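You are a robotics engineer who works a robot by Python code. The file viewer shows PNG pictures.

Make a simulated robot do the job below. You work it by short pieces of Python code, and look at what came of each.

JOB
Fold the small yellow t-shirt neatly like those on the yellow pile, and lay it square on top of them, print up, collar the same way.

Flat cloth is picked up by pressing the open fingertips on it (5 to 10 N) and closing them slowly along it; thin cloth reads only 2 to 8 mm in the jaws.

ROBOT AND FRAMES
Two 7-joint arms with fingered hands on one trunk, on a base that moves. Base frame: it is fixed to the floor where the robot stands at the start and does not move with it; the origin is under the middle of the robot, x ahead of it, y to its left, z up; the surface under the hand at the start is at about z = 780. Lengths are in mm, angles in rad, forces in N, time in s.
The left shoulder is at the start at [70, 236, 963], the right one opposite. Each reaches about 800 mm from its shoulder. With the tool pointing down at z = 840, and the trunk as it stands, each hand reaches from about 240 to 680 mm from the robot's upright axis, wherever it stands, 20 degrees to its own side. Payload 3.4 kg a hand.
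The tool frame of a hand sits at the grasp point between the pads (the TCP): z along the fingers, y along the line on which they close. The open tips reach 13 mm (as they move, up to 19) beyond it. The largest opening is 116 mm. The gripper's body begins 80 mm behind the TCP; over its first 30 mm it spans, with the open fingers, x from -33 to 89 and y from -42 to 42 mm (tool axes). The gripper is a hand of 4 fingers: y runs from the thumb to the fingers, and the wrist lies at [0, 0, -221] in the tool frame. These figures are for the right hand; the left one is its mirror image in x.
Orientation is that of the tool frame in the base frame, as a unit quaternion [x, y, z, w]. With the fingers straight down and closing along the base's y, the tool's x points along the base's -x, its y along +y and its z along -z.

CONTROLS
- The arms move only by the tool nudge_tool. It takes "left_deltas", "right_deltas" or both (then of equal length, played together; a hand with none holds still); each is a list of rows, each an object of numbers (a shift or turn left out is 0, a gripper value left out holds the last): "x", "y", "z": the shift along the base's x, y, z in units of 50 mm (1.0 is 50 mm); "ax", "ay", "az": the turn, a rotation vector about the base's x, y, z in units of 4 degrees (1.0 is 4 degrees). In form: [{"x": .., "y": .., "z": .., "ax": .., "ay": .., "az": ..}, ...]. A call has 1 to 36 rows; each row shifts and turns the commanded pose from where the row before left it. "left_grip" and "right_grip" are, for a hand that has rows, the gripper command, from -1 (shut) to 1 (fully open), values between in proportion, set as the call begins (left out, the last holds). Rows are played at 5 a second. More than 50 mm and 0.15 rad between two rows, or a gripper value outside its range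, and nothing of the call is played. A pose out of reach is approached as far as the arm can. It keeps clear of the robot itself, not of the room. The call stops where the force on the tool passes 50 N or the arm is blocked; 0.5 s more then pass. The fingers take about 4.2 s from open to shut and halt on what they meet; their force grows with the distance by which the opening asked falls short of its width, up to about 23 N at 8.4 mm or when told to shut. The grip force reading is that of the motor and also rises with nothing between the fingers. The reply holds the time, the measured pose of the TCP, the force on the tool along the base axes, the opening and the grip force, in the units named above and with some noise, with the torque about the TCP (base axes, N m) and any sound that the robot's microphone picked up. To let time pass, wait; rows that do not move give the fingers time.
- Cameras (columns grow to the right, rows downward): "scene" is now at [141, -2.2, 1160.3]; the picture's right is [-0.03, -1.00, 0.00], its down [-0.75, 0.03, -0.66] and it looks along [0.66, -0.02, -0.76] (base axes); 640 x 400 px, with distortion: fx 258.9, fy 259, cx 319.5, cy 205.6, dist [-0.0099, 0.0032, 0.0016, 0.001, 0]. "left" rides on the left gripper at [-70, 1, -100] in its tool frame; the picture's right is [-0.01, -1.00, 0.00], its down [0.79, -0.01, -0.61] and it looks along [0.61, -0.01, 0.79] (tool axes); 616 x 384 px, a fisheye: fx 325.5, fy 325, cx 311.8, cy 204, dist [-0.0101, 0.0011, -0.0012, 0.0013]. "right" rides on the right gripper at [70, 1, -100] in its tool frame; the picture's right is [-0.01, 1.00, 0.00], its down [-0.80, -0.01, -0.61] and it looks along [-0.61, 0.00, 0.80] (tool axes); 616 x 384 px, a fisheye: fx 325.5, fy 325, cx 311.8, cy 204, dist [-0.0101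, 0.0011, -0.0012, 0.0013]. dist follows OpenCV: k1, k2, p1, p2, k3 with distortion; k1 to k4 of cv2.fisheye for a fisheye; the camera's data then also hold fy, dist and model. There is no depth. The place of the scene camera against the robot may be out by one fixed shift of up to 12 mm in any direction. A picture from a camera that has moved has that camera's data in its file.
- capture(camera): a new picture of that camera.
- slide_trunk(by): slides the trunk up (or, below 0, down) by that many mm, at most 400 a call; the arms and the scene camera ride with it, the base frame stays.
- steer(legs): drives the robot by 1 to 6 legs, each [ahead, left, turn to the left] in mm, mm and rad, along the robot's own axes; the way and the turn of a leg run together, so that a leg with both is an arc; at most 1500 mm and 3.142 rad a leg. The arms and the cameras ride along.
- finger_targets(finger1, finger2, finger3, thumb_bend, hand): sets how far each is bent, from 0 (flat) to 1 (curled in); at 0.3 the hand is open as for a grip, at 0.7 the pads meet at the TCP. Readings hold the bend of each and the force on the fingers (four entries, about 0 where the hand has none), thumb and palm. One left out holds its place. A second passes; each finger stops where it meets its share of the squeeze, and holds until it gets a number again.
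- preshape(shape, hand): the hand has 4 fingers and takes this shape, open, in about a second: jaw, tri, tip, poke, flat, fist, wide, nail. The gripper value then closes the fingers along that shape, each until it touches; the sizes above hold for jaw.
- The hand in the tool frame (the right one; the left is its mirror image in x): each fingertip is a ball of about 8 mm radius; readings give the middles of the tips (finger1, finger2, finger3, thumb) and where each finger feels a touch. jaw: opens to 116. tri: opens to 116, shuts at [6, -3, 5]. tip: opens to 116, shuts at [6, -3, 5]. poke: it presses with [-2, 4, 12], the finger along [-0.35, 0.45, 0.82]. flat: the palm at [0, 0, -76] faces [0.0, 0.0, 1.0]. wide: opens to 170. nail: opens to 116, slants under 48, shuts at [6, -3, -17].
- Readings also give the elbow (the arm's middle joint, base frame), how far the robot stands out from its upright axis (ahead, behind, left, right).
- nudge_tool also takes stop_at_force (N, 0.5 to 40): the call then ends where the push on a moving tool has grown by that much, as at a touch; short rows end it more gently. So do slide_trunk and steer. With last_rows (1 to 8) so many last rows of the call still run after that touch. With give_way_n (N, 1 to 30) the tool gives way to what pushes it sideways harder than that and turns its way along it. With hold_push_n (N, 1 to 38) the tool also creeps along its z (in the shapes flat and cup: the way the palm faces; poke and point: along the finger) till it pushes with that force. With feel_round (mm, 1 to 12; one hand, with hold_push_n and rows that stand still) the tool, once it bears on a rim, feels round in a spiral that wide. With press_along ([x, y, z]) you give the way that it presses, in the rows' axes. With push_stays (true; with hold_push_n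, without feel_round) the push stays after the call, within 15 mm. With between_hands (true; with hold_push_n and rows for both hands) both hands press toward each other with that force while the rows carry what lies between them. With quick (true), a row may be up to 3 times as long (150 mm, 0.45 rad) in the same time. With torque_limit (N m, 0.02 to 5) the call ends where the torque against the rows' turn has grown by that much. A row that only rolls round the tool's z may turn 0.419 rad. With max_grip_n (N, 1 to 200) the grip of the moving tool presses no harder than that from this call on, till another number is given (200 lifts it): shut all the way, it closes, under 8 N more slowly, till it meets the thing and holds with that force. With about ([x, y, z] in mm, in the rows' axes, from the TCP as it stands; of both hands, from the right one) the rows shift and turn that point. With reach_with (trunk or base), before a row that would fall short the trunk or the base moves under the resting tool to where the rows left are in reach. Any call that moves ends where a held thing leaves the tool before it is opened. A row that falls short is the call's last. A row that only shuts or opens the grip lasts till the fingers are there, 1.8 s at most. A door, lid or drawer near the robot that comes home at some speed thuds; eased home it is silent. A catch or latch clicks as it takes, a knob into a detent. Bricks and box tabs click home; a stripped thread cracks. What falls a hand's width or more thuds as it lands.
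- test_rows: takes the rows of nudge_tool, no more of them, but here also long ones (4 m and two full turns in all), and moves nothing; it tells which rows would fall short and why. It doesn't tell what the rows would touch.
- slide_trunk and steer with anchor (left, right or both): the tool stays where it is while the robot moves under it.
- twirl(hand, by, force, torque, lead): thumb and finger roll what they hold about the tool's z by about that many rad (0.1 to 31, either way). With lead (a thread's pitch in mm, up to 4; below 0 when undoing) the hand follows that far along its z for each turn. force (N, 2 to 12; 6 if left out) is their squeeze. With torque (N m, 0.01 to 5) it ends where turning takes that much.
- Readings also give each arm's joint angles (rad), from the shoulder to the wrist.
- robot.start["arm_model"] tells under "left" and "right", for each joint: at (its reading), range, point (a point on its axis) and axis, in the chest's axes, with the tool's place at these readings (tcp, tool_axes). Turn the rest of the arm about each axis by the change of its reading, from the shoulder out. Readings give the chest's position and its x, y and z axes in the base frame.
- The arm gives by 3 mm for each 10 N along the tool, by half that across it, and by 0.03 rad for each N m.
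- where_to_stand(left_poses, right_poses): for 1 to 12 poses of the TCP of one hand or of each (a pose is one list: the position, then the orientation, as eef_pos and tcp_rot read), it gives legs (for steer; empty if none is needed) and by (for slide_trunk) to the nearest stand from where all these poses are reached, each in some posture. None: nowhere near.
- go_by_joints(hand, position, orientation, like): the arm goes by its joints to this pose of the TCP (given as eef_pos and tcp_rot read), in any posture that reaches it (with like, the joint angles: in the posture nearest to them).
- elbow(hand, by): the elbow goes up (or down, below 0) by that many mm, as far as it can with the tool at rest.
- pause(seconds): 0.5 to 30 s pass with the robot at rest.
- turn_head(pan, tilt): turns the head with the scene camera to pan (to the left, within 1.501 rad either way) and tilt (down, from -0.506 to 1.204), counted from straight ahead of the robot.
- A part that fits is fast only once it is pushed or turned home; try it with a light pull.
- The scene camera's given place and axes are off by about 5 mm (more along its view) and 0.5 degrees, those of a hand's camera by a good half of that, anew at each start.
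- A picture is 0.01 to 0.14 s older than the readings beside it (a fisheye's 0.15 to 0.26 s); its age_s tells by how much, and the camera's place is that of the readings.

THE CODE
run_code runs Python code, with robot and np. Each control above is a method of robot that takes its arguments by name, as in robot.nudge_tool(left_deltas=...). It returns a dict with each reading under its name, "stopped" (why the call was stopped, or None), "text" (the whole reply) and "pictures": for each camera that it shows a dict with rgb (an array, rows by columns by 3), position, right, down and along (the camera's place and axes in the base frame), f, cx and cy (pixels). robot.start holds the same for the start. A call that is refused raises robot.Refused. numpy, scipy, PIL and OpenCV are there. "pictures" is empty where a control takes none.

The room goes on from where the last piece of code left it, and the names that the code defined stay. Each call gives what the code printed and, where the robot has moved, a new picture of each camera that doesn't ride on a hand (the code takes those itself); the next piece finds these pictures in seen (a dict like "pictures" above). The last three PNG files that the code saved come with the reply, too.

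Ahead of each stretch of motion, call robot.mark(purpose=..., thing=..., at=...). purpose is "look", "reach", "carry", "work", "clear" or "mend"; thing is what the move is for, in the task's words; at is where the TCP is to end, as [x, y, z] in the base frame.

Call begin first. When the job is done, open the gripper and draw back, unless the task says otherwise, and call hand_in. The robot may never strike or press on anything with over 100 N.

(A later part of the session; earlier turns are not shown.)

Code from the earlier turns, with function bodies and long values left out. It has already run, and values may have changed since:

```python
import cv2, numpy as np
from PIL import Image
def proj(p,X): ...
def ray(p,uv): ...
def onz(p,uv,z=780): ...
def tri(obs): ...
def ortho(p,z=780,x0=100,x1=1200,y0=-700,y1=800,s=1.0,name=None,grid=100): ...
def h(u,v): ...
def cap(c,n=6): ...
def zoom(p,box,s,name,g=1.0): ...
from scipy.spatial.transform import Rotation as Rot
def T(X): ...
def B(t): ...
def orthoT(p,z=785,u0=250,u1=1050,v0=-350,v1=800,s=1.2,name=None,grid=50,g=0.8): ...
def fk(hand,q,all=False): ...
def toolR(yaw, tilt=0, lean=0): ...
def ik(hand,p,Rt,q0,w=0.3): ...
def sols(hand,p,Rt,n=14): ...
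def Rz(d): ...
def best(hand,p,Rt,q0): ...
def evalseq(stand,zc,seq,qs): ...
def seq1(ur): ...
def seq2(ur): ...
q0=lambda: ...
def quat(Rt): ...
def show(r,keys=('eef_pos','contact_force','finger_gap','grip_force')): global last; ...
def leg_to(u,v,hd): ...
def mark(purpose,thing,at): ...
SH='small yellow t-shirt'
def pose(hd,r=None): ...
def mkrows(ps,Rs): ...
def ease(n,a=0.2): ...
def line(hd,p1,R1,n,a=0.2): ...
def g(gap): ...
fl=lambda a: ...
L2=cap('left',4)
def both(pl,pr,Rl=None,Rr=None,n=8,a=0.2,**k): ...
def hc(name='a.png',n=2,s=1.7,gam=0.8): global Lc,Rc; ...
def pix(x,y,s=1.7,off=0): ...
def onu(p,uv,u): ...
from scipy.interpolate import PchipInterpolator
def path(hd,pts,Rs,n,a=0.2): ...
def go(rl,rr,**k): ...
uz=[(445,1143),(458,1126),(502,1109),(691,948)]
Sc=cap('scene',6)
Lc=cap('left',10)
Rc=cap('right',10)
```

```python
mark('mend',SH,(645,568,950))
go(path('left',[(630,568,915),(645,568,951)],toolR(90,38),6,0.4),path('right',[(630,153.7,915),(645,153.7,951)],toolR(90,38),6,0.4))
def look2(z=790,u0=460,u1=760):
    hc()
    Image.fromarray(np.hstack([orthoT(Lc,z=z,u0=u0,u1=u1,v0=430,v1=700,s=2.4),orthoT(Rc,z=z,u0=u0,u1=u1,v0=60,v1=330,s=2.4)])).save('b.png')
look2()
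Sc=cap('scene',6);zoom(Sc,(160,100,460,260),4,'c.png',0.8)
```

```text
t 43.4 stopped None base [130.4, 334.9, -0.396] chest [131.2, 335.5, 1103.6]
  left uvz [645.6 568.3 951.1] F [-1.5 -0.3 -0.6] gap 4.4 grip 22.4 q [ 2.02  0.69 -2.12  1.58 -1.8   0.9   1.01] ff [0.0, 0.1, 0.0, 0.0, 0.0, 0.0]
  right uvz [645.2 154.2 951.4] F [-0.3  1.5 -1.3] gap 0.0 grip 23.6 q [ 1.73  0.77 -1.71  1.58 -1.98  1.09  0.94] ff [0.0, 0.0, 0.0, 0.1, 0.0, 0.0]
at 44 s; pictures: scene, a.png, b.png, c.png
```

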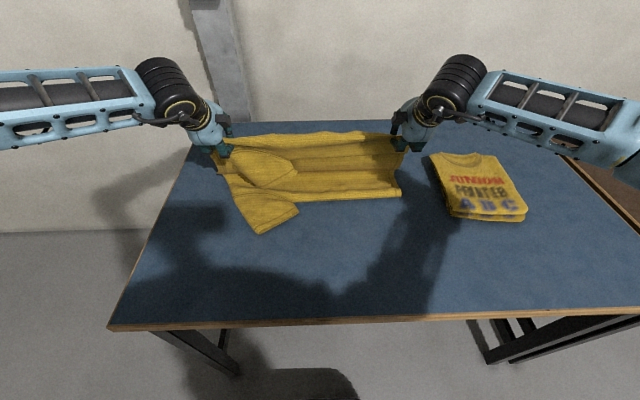

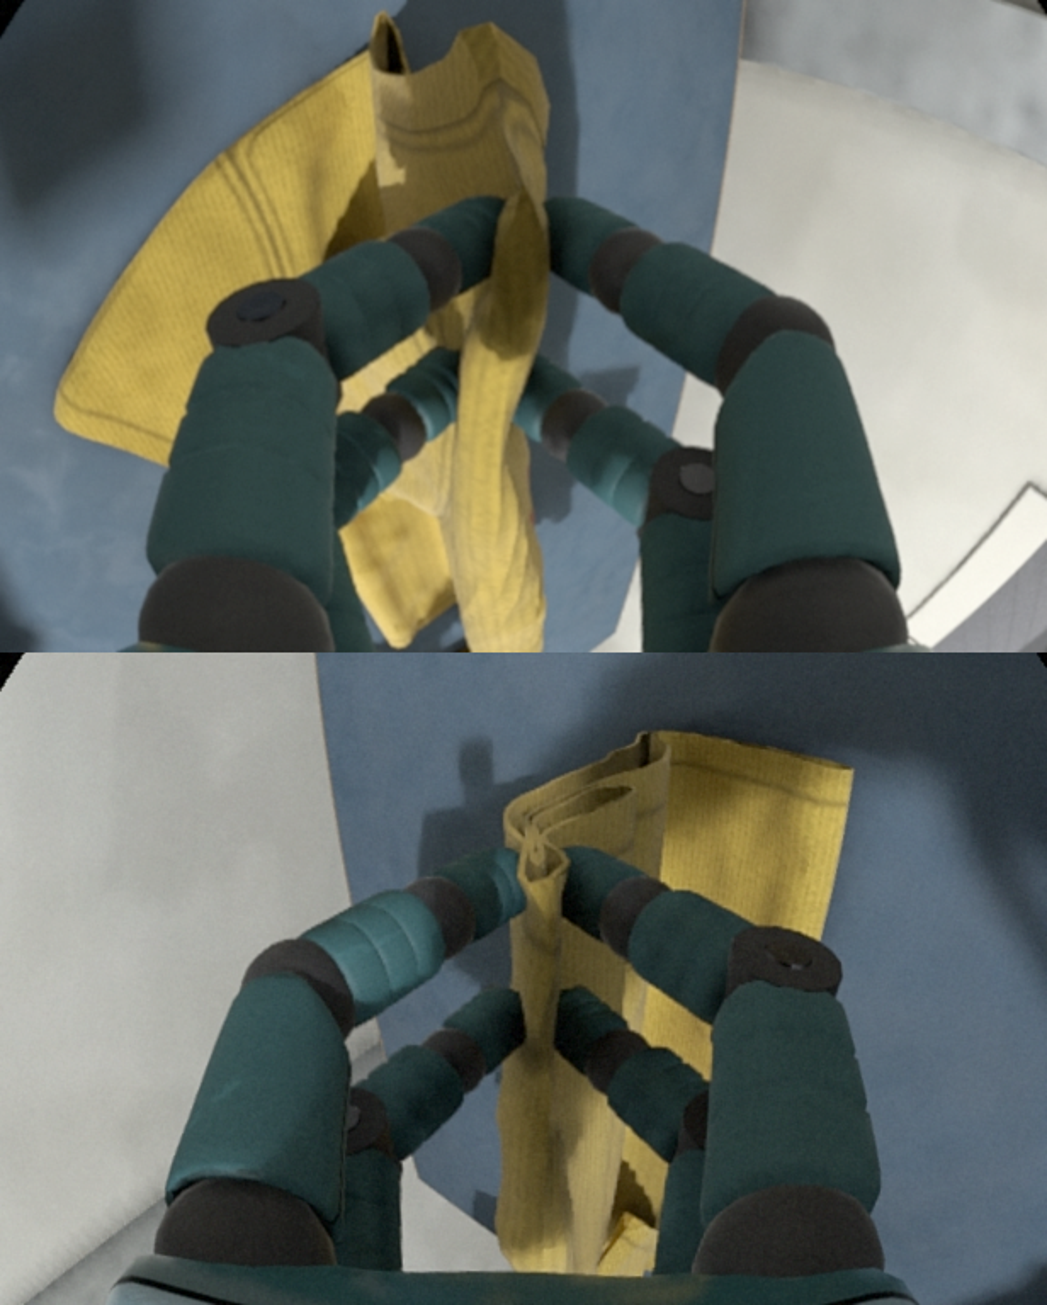

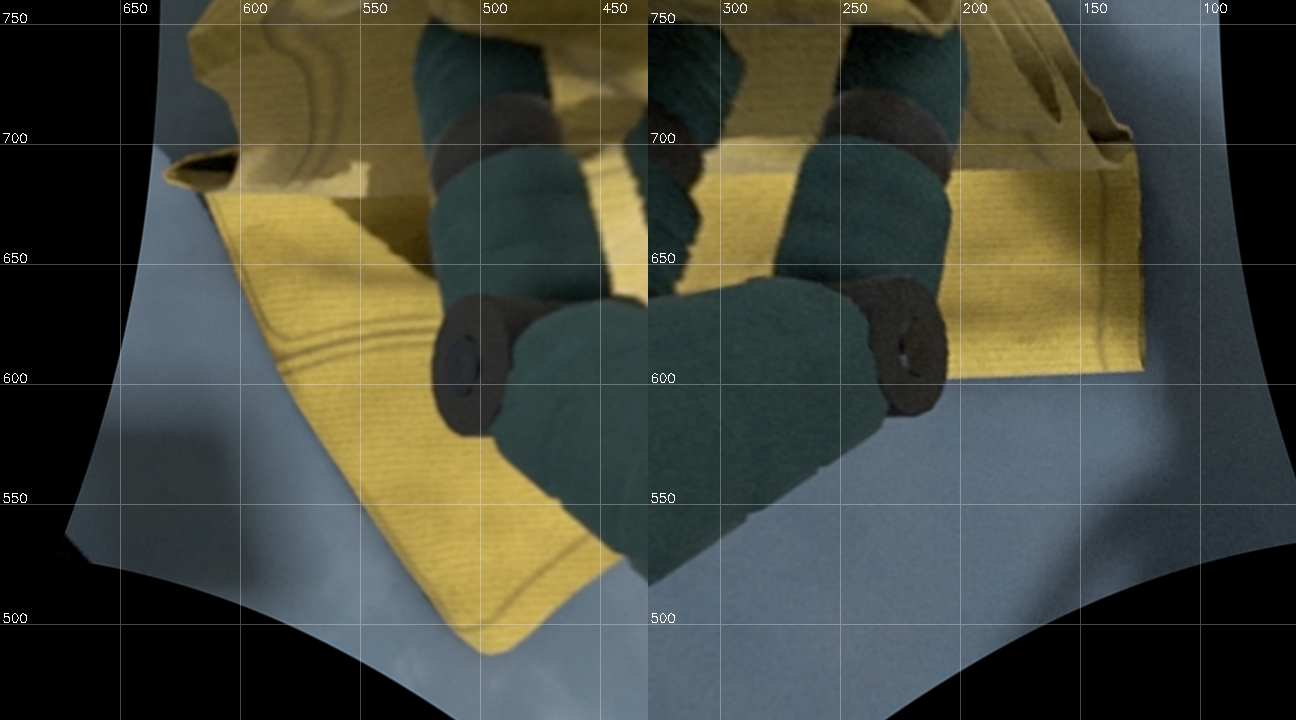

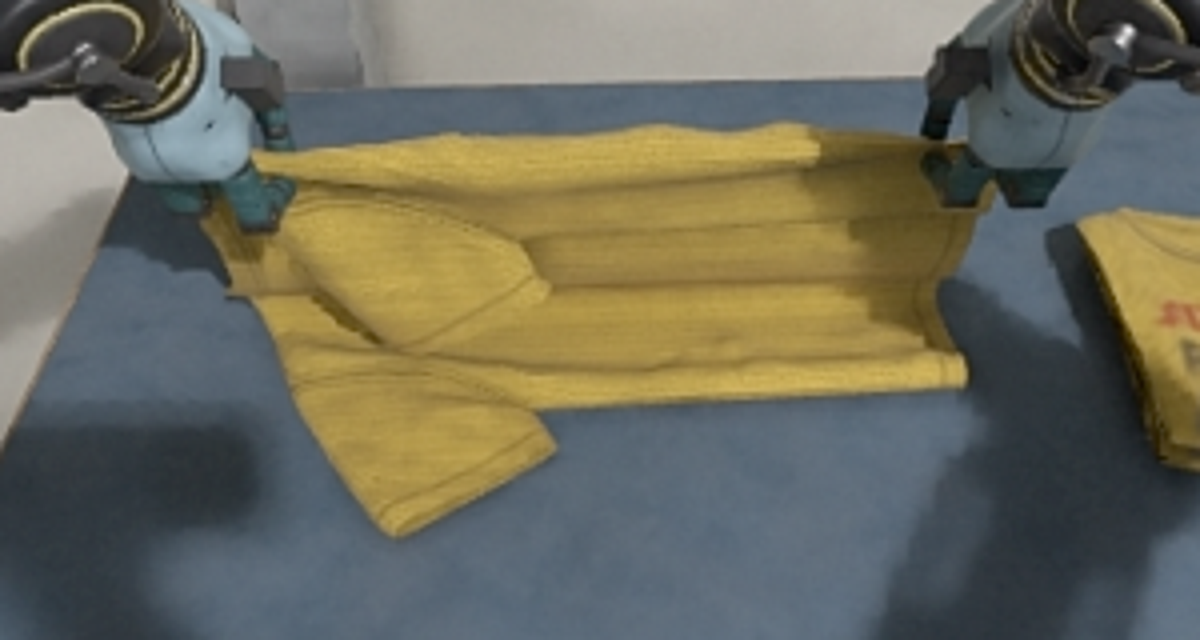

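```python
mark('work',SH,(590,568,916))
rl=path('left',[(644,568,972),(630,568,962),(590,568,917)],toolR(90,40),11,0.3);rr=path('right',[(645,153.7,970),(631,153.7,960),(591,153.7,915)],toolR(90,40),11,0.3)
# make sure the peak is really reached: build the rise and the descent as two eased pieces in one call
def seg(p0,p1,R0_,R1,n,a=0.35):
    p0=np.array(p0,float);p1=np.array(p1,float);w=Rot.from_matrix(R1@R0_.T).as_rotvec(); s=ease(n,a)
    return mkrows([p0+(p1-p0)*k for k in s],[Rot.from_rotvec(w*k).as_matrix()@R0_ for k in s])
rl=line('left',(645,568,973),toolR(90,38),3,0.4)+seg((645,568,973),(590,568,918),toolR(90,38),toolR(90,40),8)
rr=line('right',(646,153.7,971),toolR(90,38),3,0.4)+seg((646,153.7,971),(592,153.7,916),toolR(90,38),toolR(90,40),8)
go(rl,rr)
look2()
Sc=cap('scene',6);zoom(Sc,(160,100,460,260),4,'c.png',0.8)
```

```text
t 46.1 stopped None base [130.4, 334.9, -0.396] chest [130.8, 335.7, 1103.3]
  left uvz [589.1 567.9 918.2] F [-0.7 -0.2  0.1] gap 4.1 grip 22.8 q [ 2.05  0.83 -2.19  1.89 -2.04  0.9   1.27] ff [0.0, 0.1, 0.1, 0.0, 0.0, 0.1]
  right uvz [591.9 153.7 915.6] F [-0.3  1.1 -1.1] gap 0.0 grip 23.0 q [ 1.72  0.91 -1.79  1.87 -2.16  1.09  1.15] ff [0.1, 0.0, 0.0, 0.0, 0.0, 0.1]
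at 46 s; pictures: scene, a.png, b.png, c.png
```

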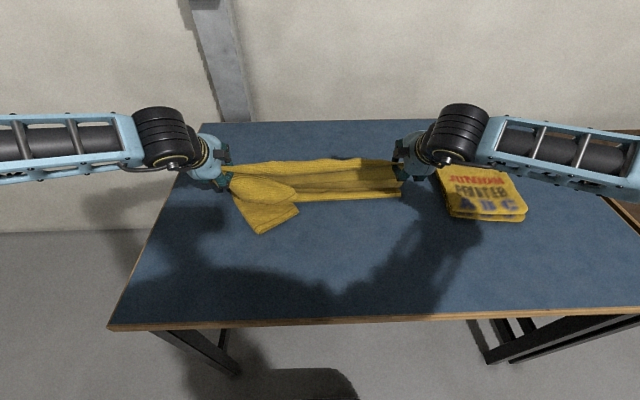

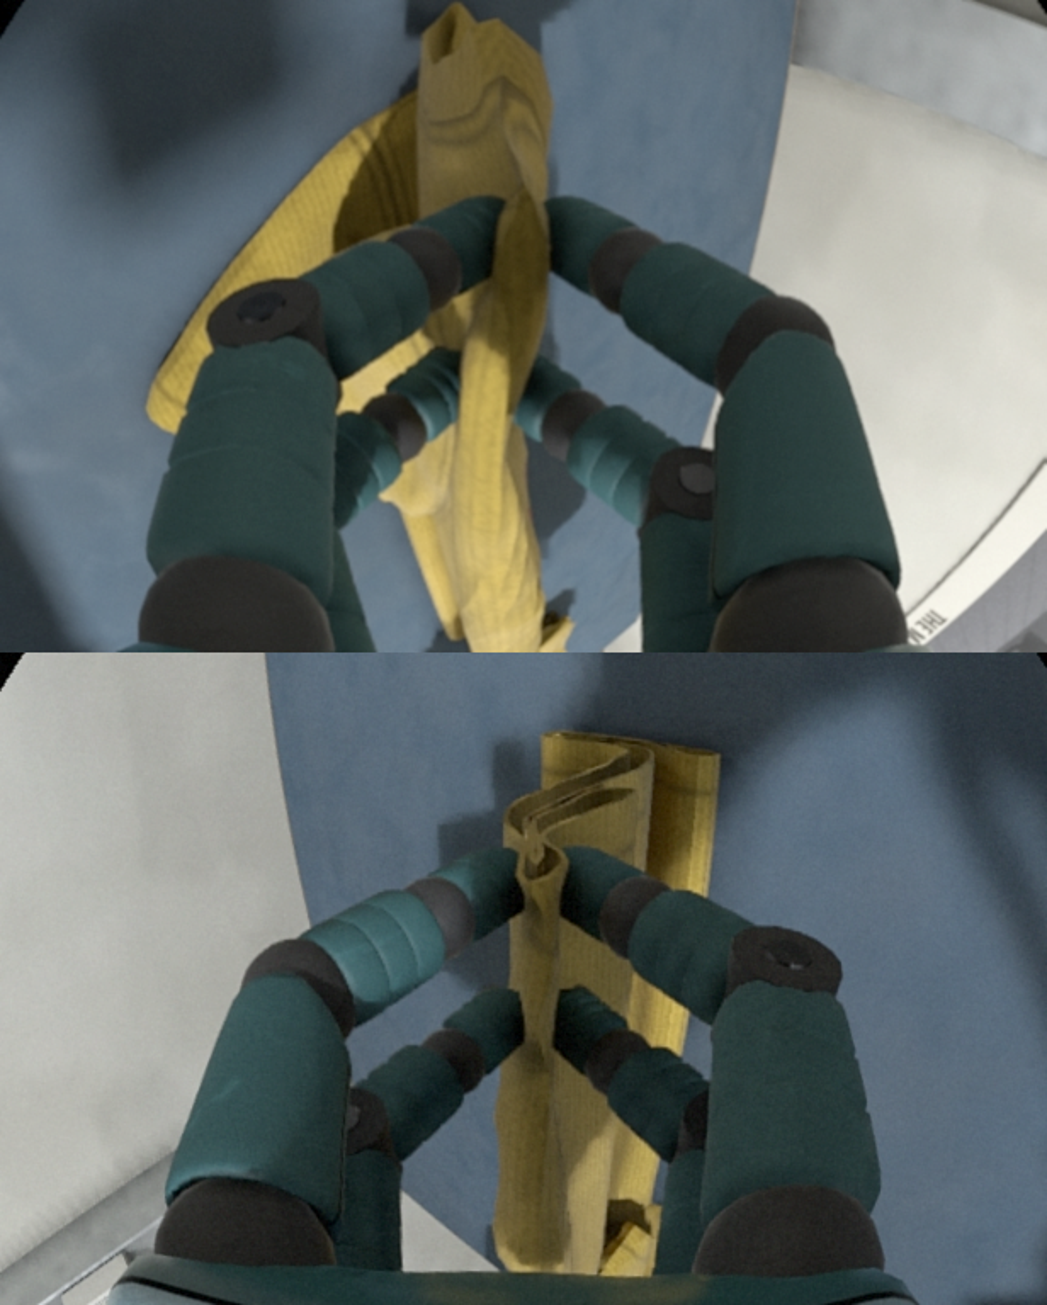

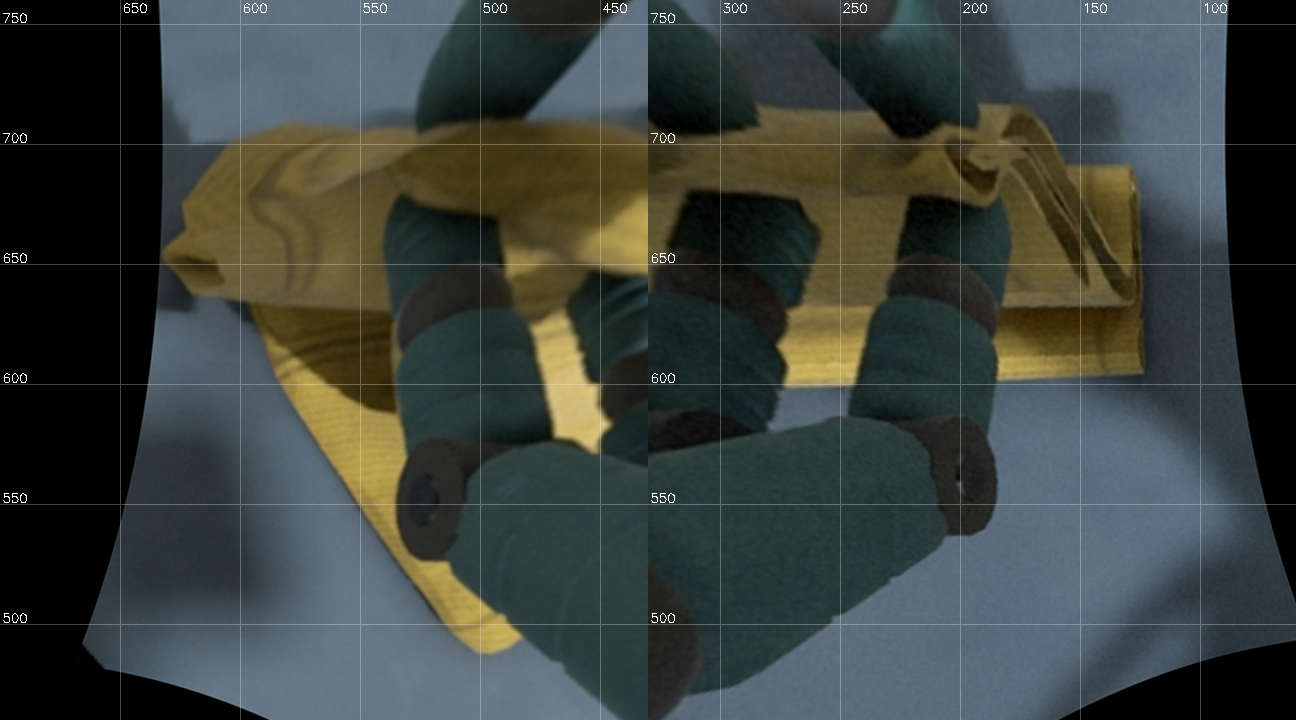

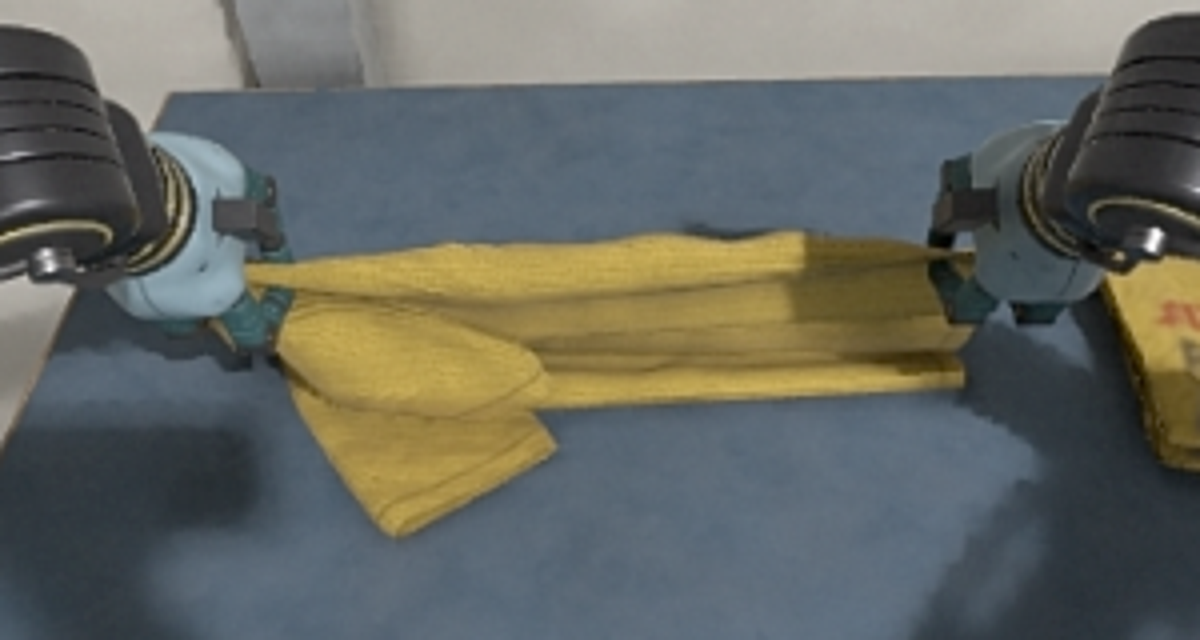

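```python
mark('work',SH,(506,568,820))
go(path('left',[(543,568,870),(506,568,821)],toolR(90,40),11,0.3),path('right',[(546,153.7,867),(509,153.7,817)],toolR(90,40),11,0.3))
look2(z=795,u0=430,u1=730)
Sc=cap('scene',6);zoom(Sc,(160,120,460,280),4,'c.png',0.8)
```

```text
t 49.0 stopped None base [130.4, 334.9, -0.396] chest [130.3, 335.9, 1102.7]
  left uvz [506.1 567.6 821.6] F [-0.7 -0.2  0.6] gap 4.1 grip 22.9 q [ 1.77  0.98 -2.17  2.16 -2.52  1.01  1.57] ff [0.0, 0.1, 0.1, 0.1, 0.0, 0.0]
  right uvz [508.5 153.6 817.5] F [ 0.1  1.4 -1.5] gap 0.0 grip 23.1 q [ 1.5   1.04 -1.89  2.15 -2.56  1.07  1.45] ff [0.1, 0.0, 0.1, 0.0, 0.0, 0.0]
at 49 s; pictures: scene, a.png, b.png, c.png
```

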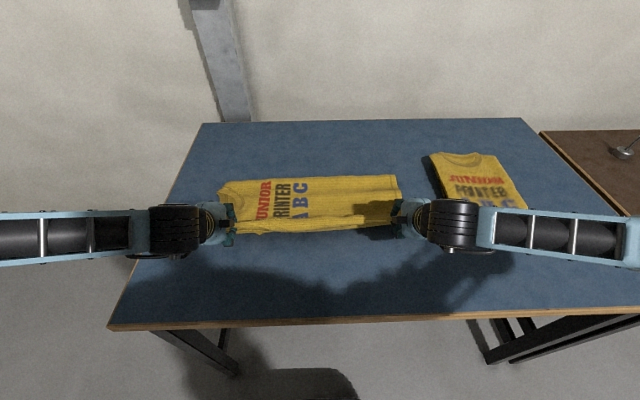

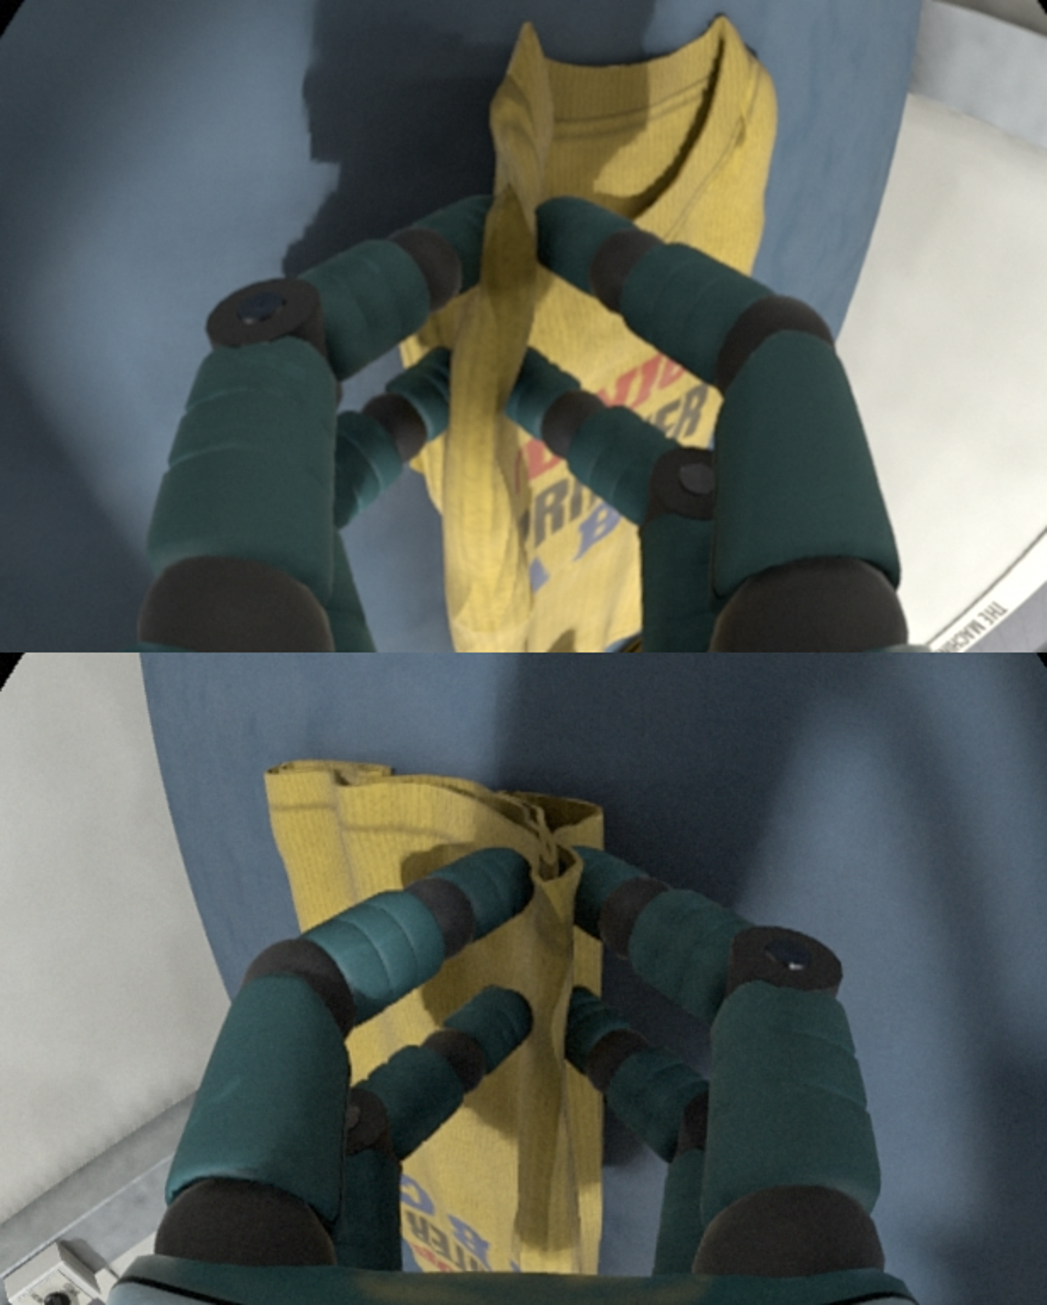

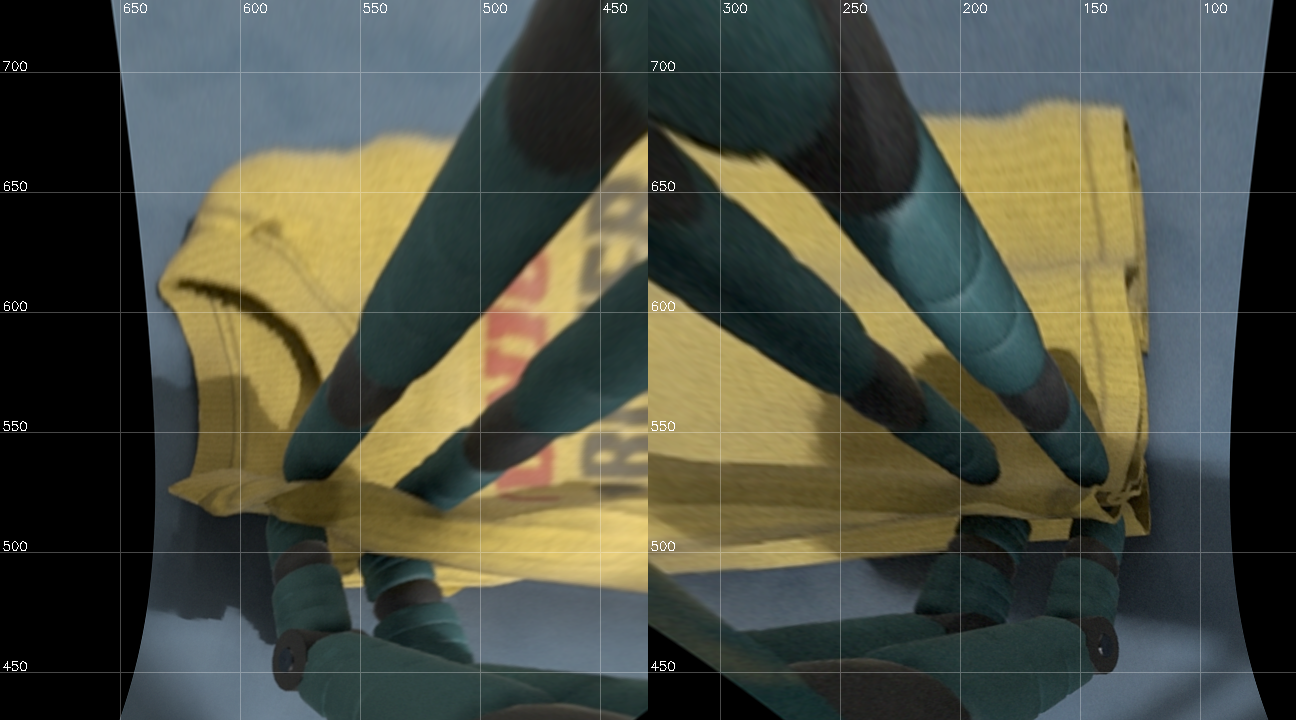

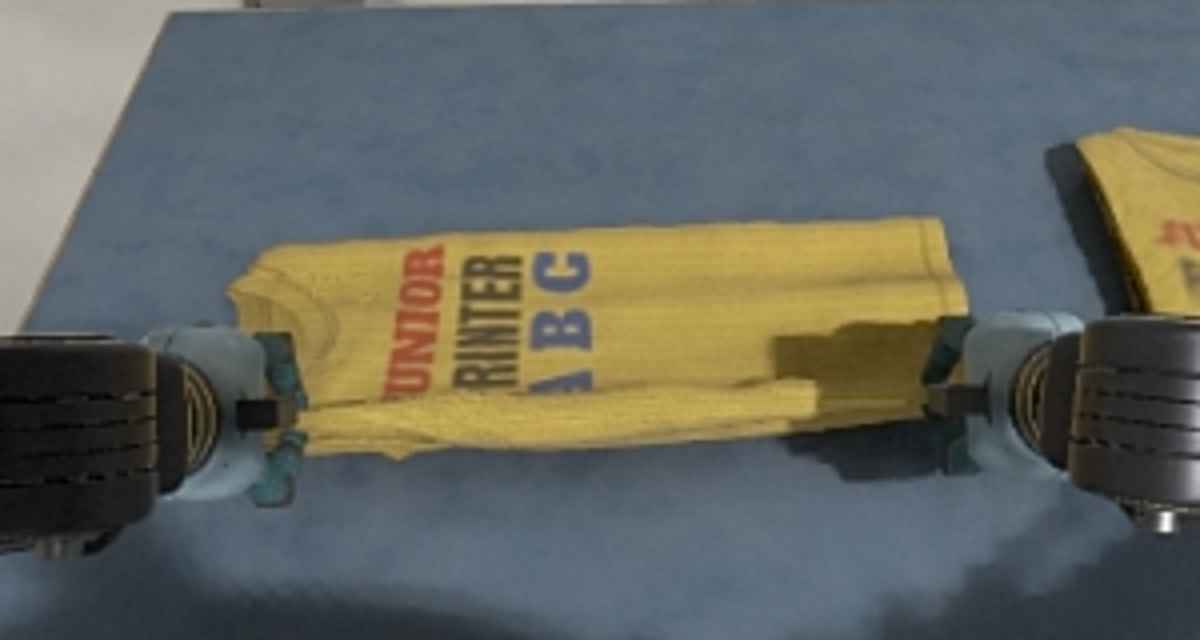

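```python
Lc=cap('left',10);Rc=cap('right',12)
zoom(Rc,(140,45,400,185),5.3,'a.png',0.5)
zoom(Lc,(200,0,480,384),3.2,'b.png',0.7)
print(T(Rc['position']),T(Lc['position']))
Sc=cap('scene',6);orthoT(Sc,z=793,name='c.png',u0=400,u1=750,v0=50,v1=700,s=2)
```

```text
[444.11  84.92 892.7 ] [440.32 637.86 897.8 ]
at 49 s; pictures: a.png, b.png, c.png
```

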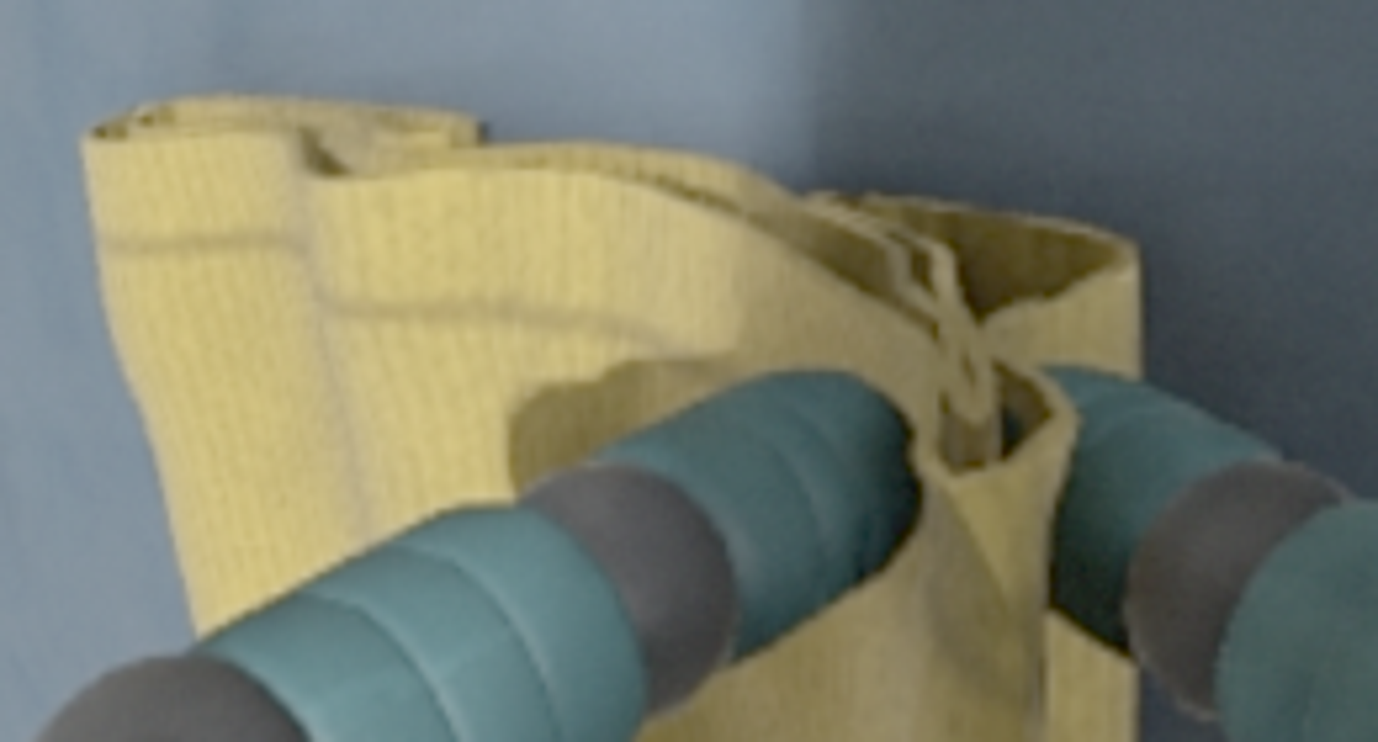

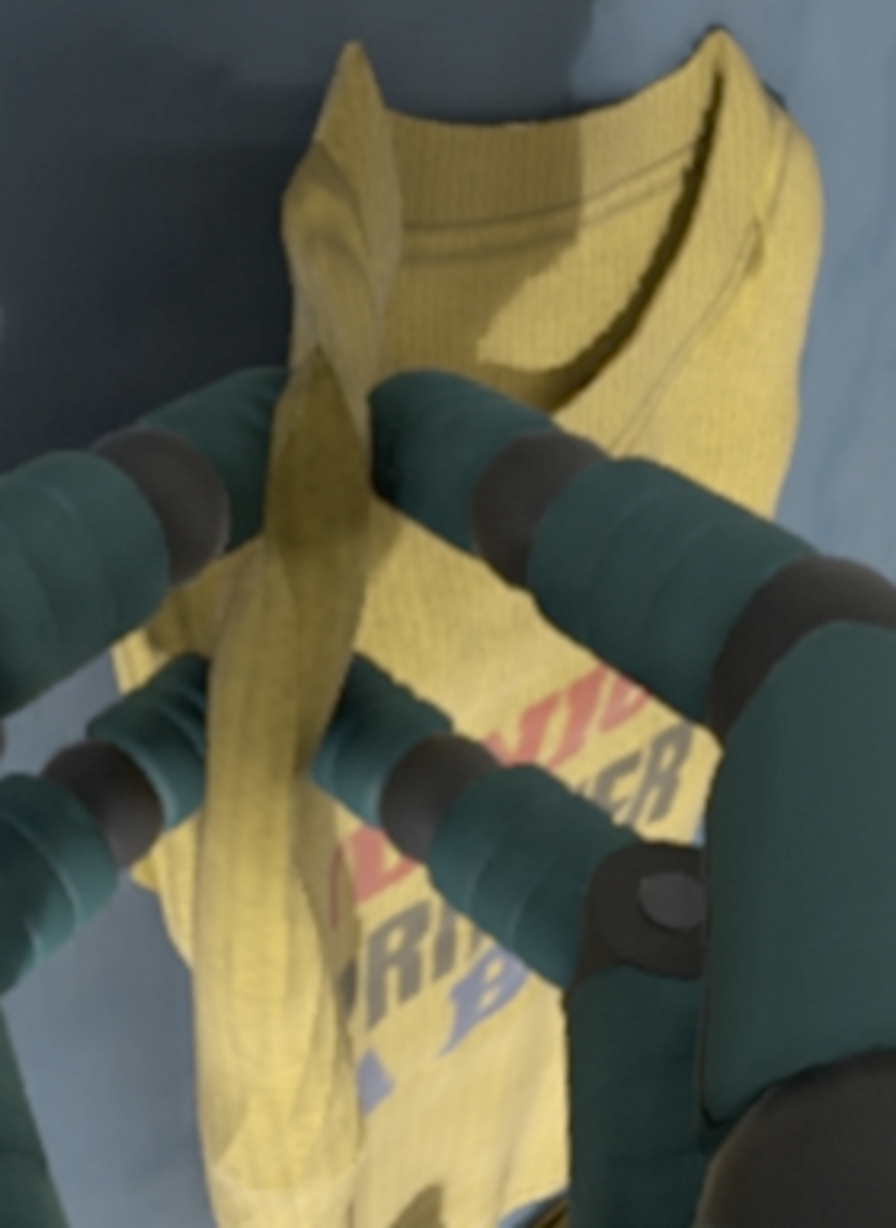

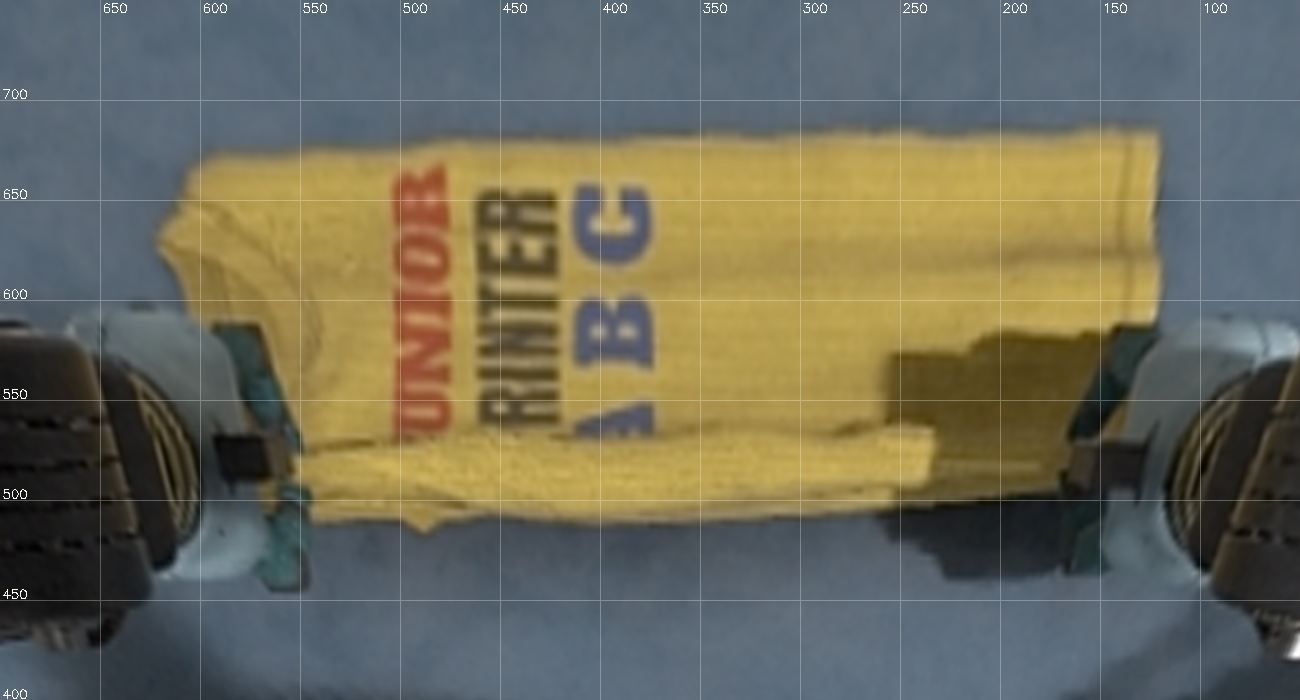

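```python
mark('work',SH,(486,568,818))
go(line('left',(486,568,818),toolR(90,40),6,0.3),line('right',(485,153.7,811),toolR(90,40),6,0.3))
Lc=cap('left',6);Rc=cap('right',8)
zoom(Rc,(140,45,400,185),5.3,'a.png',0.5)
zoom(Lc,(200,0,480,384),3.2,'b.png',0.7)
Sc=cap('scene',6);orthoT(Sc,z=793,name='c.png',u0=400,u1=750,v0=50,v1=700,s=2)
```

```text
t 50.6 stopped None base [130.4, 334.9, -0.396] chest [130.2, 336.0, 1103.1]
  left uvz [485.9 568.3 817.5] F [ 0.1  0.2 -0.2] gap 4.1 grip 23.3 q [ 1.75  1.02 -2.18  2.23 -2.57  1.04  1.6 ] ff [0.0, 0.1, 0.1, 0.0, 0.1, 0.0]
  right uvz [485.4 154.1 810.8] F [ 0.1  1.4 -1.5] gap 0.0 grip 23.3 q [ 1.51  1.07 -1.94  2.22 -2.6   1.09  1.5 ] ff [0.0, 0.0, 0.0, 0.0, 0.0, 0.0]
at 51 s; pictures: scene, a.png, b.png, c.png
```

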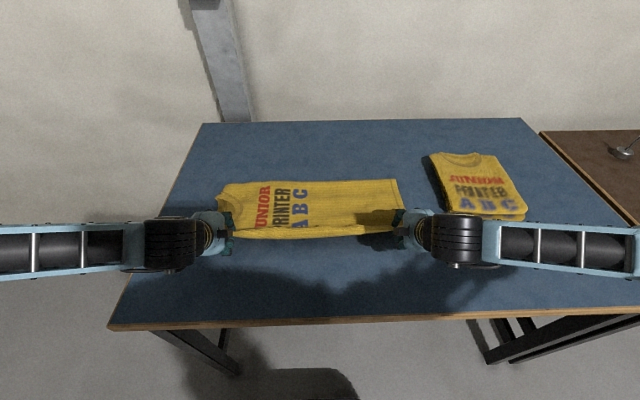

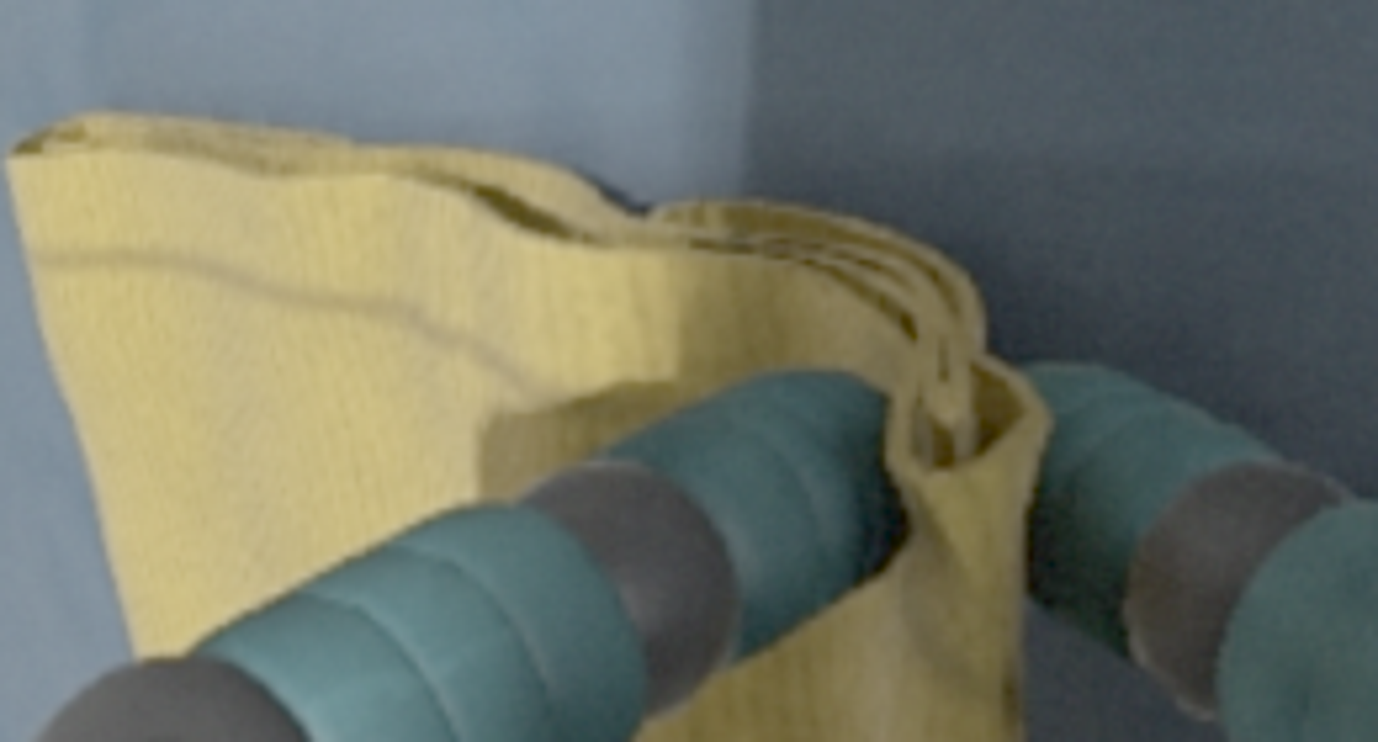

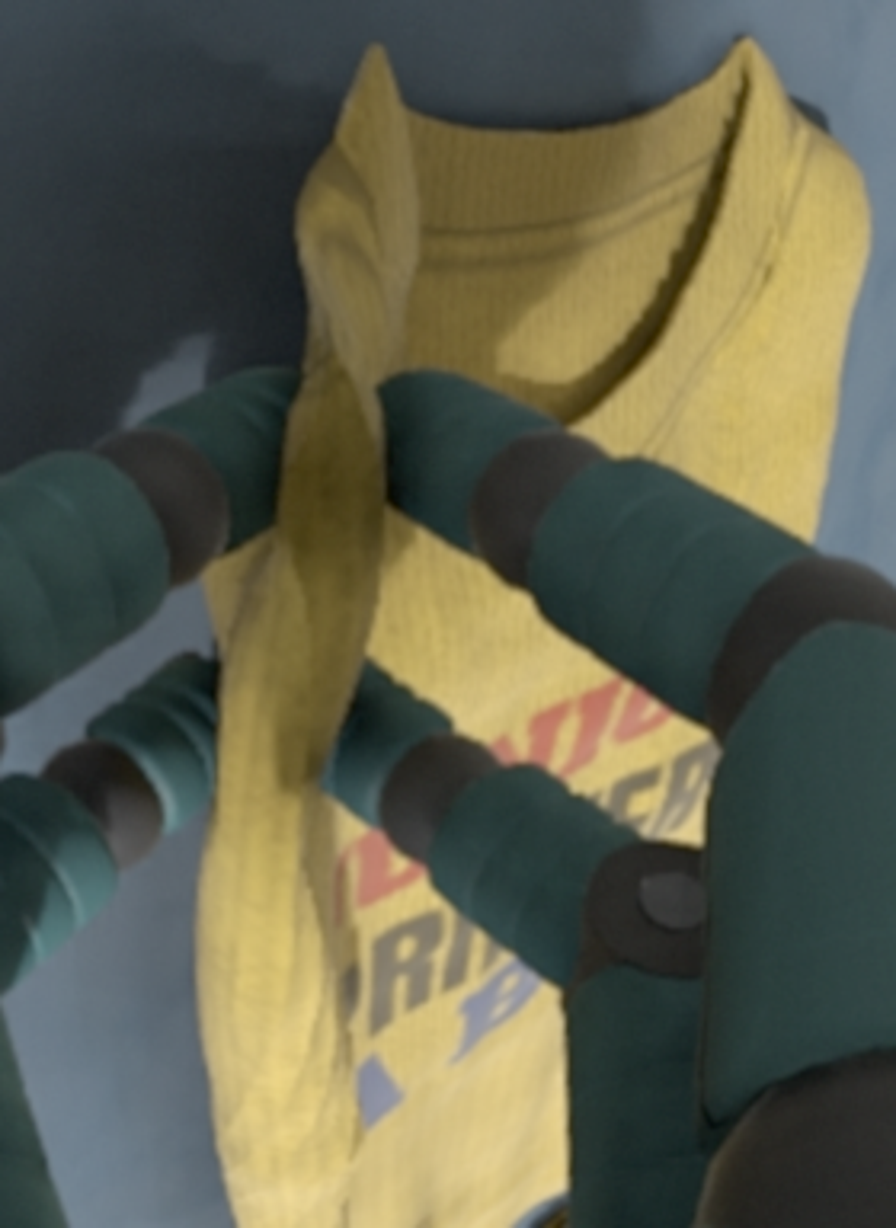

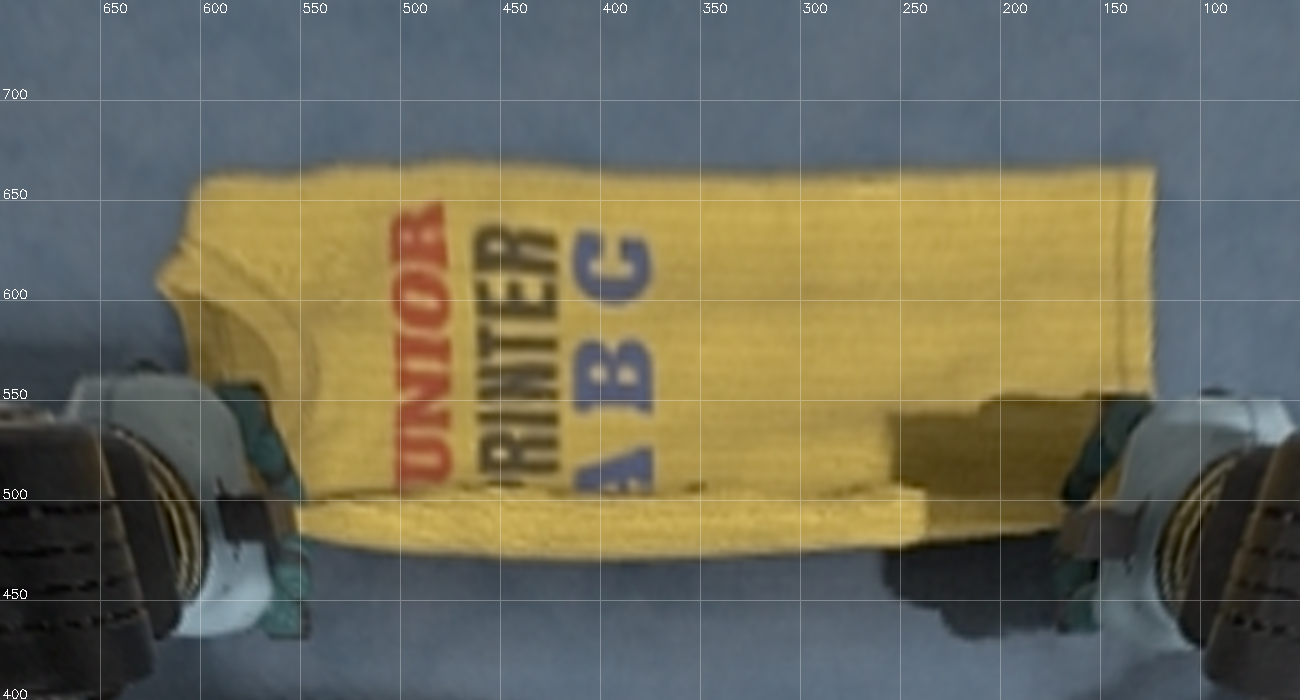

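```python
mark('clear',SH,(420,530,910))
rl=[{}]*4+path('left',[(452,568,828),(425,560,865),(420,530,910)],[toolR(90,40),toolR(90,30),toolR(100,12)],11,0.25)
rr=[{}]*4+path('right',[(451,154,822),(425,160,862),(420,190,910)],[toolR(90,40),toolR(90,30),toolR(100,12)],11,0.25)
go(rl,rr,left_grip=g(30),right_grip=g(30))
hc()
Sc=cap('scene',6);orthoT(Sc,z=793,name='c.png',u0=400,u1=750,v0=50,v1=700,s=2)
```

```text
t 55.3 stopped None base [130.4, 334.9, -0.396] chest [130.2, 336.0, 1102.9]
  left uvz [419.7 530.1 910.4] F [-1.1  0.3  0.1] gap 29.6 grip 0.1 q [ 2.01  0.92 -1.96  2.17 -1.56  1.33  1.4 ] ff [0.0, 0.1, 0.0, 0.0, 0.0, 0.0]
  right uvz [419.6 189.2 910.3] F [ 0.4  0.4 -0.5] gap 31.6 grip 0.0 q [ 1.79  0.96 -1.72  2.18 -1.66  1.45  1.05] ff [0.0, 0.0, 0.0, 0.1, 0.1, 0.0]
at 55 s; pictures: scene, a.png, c.png
```

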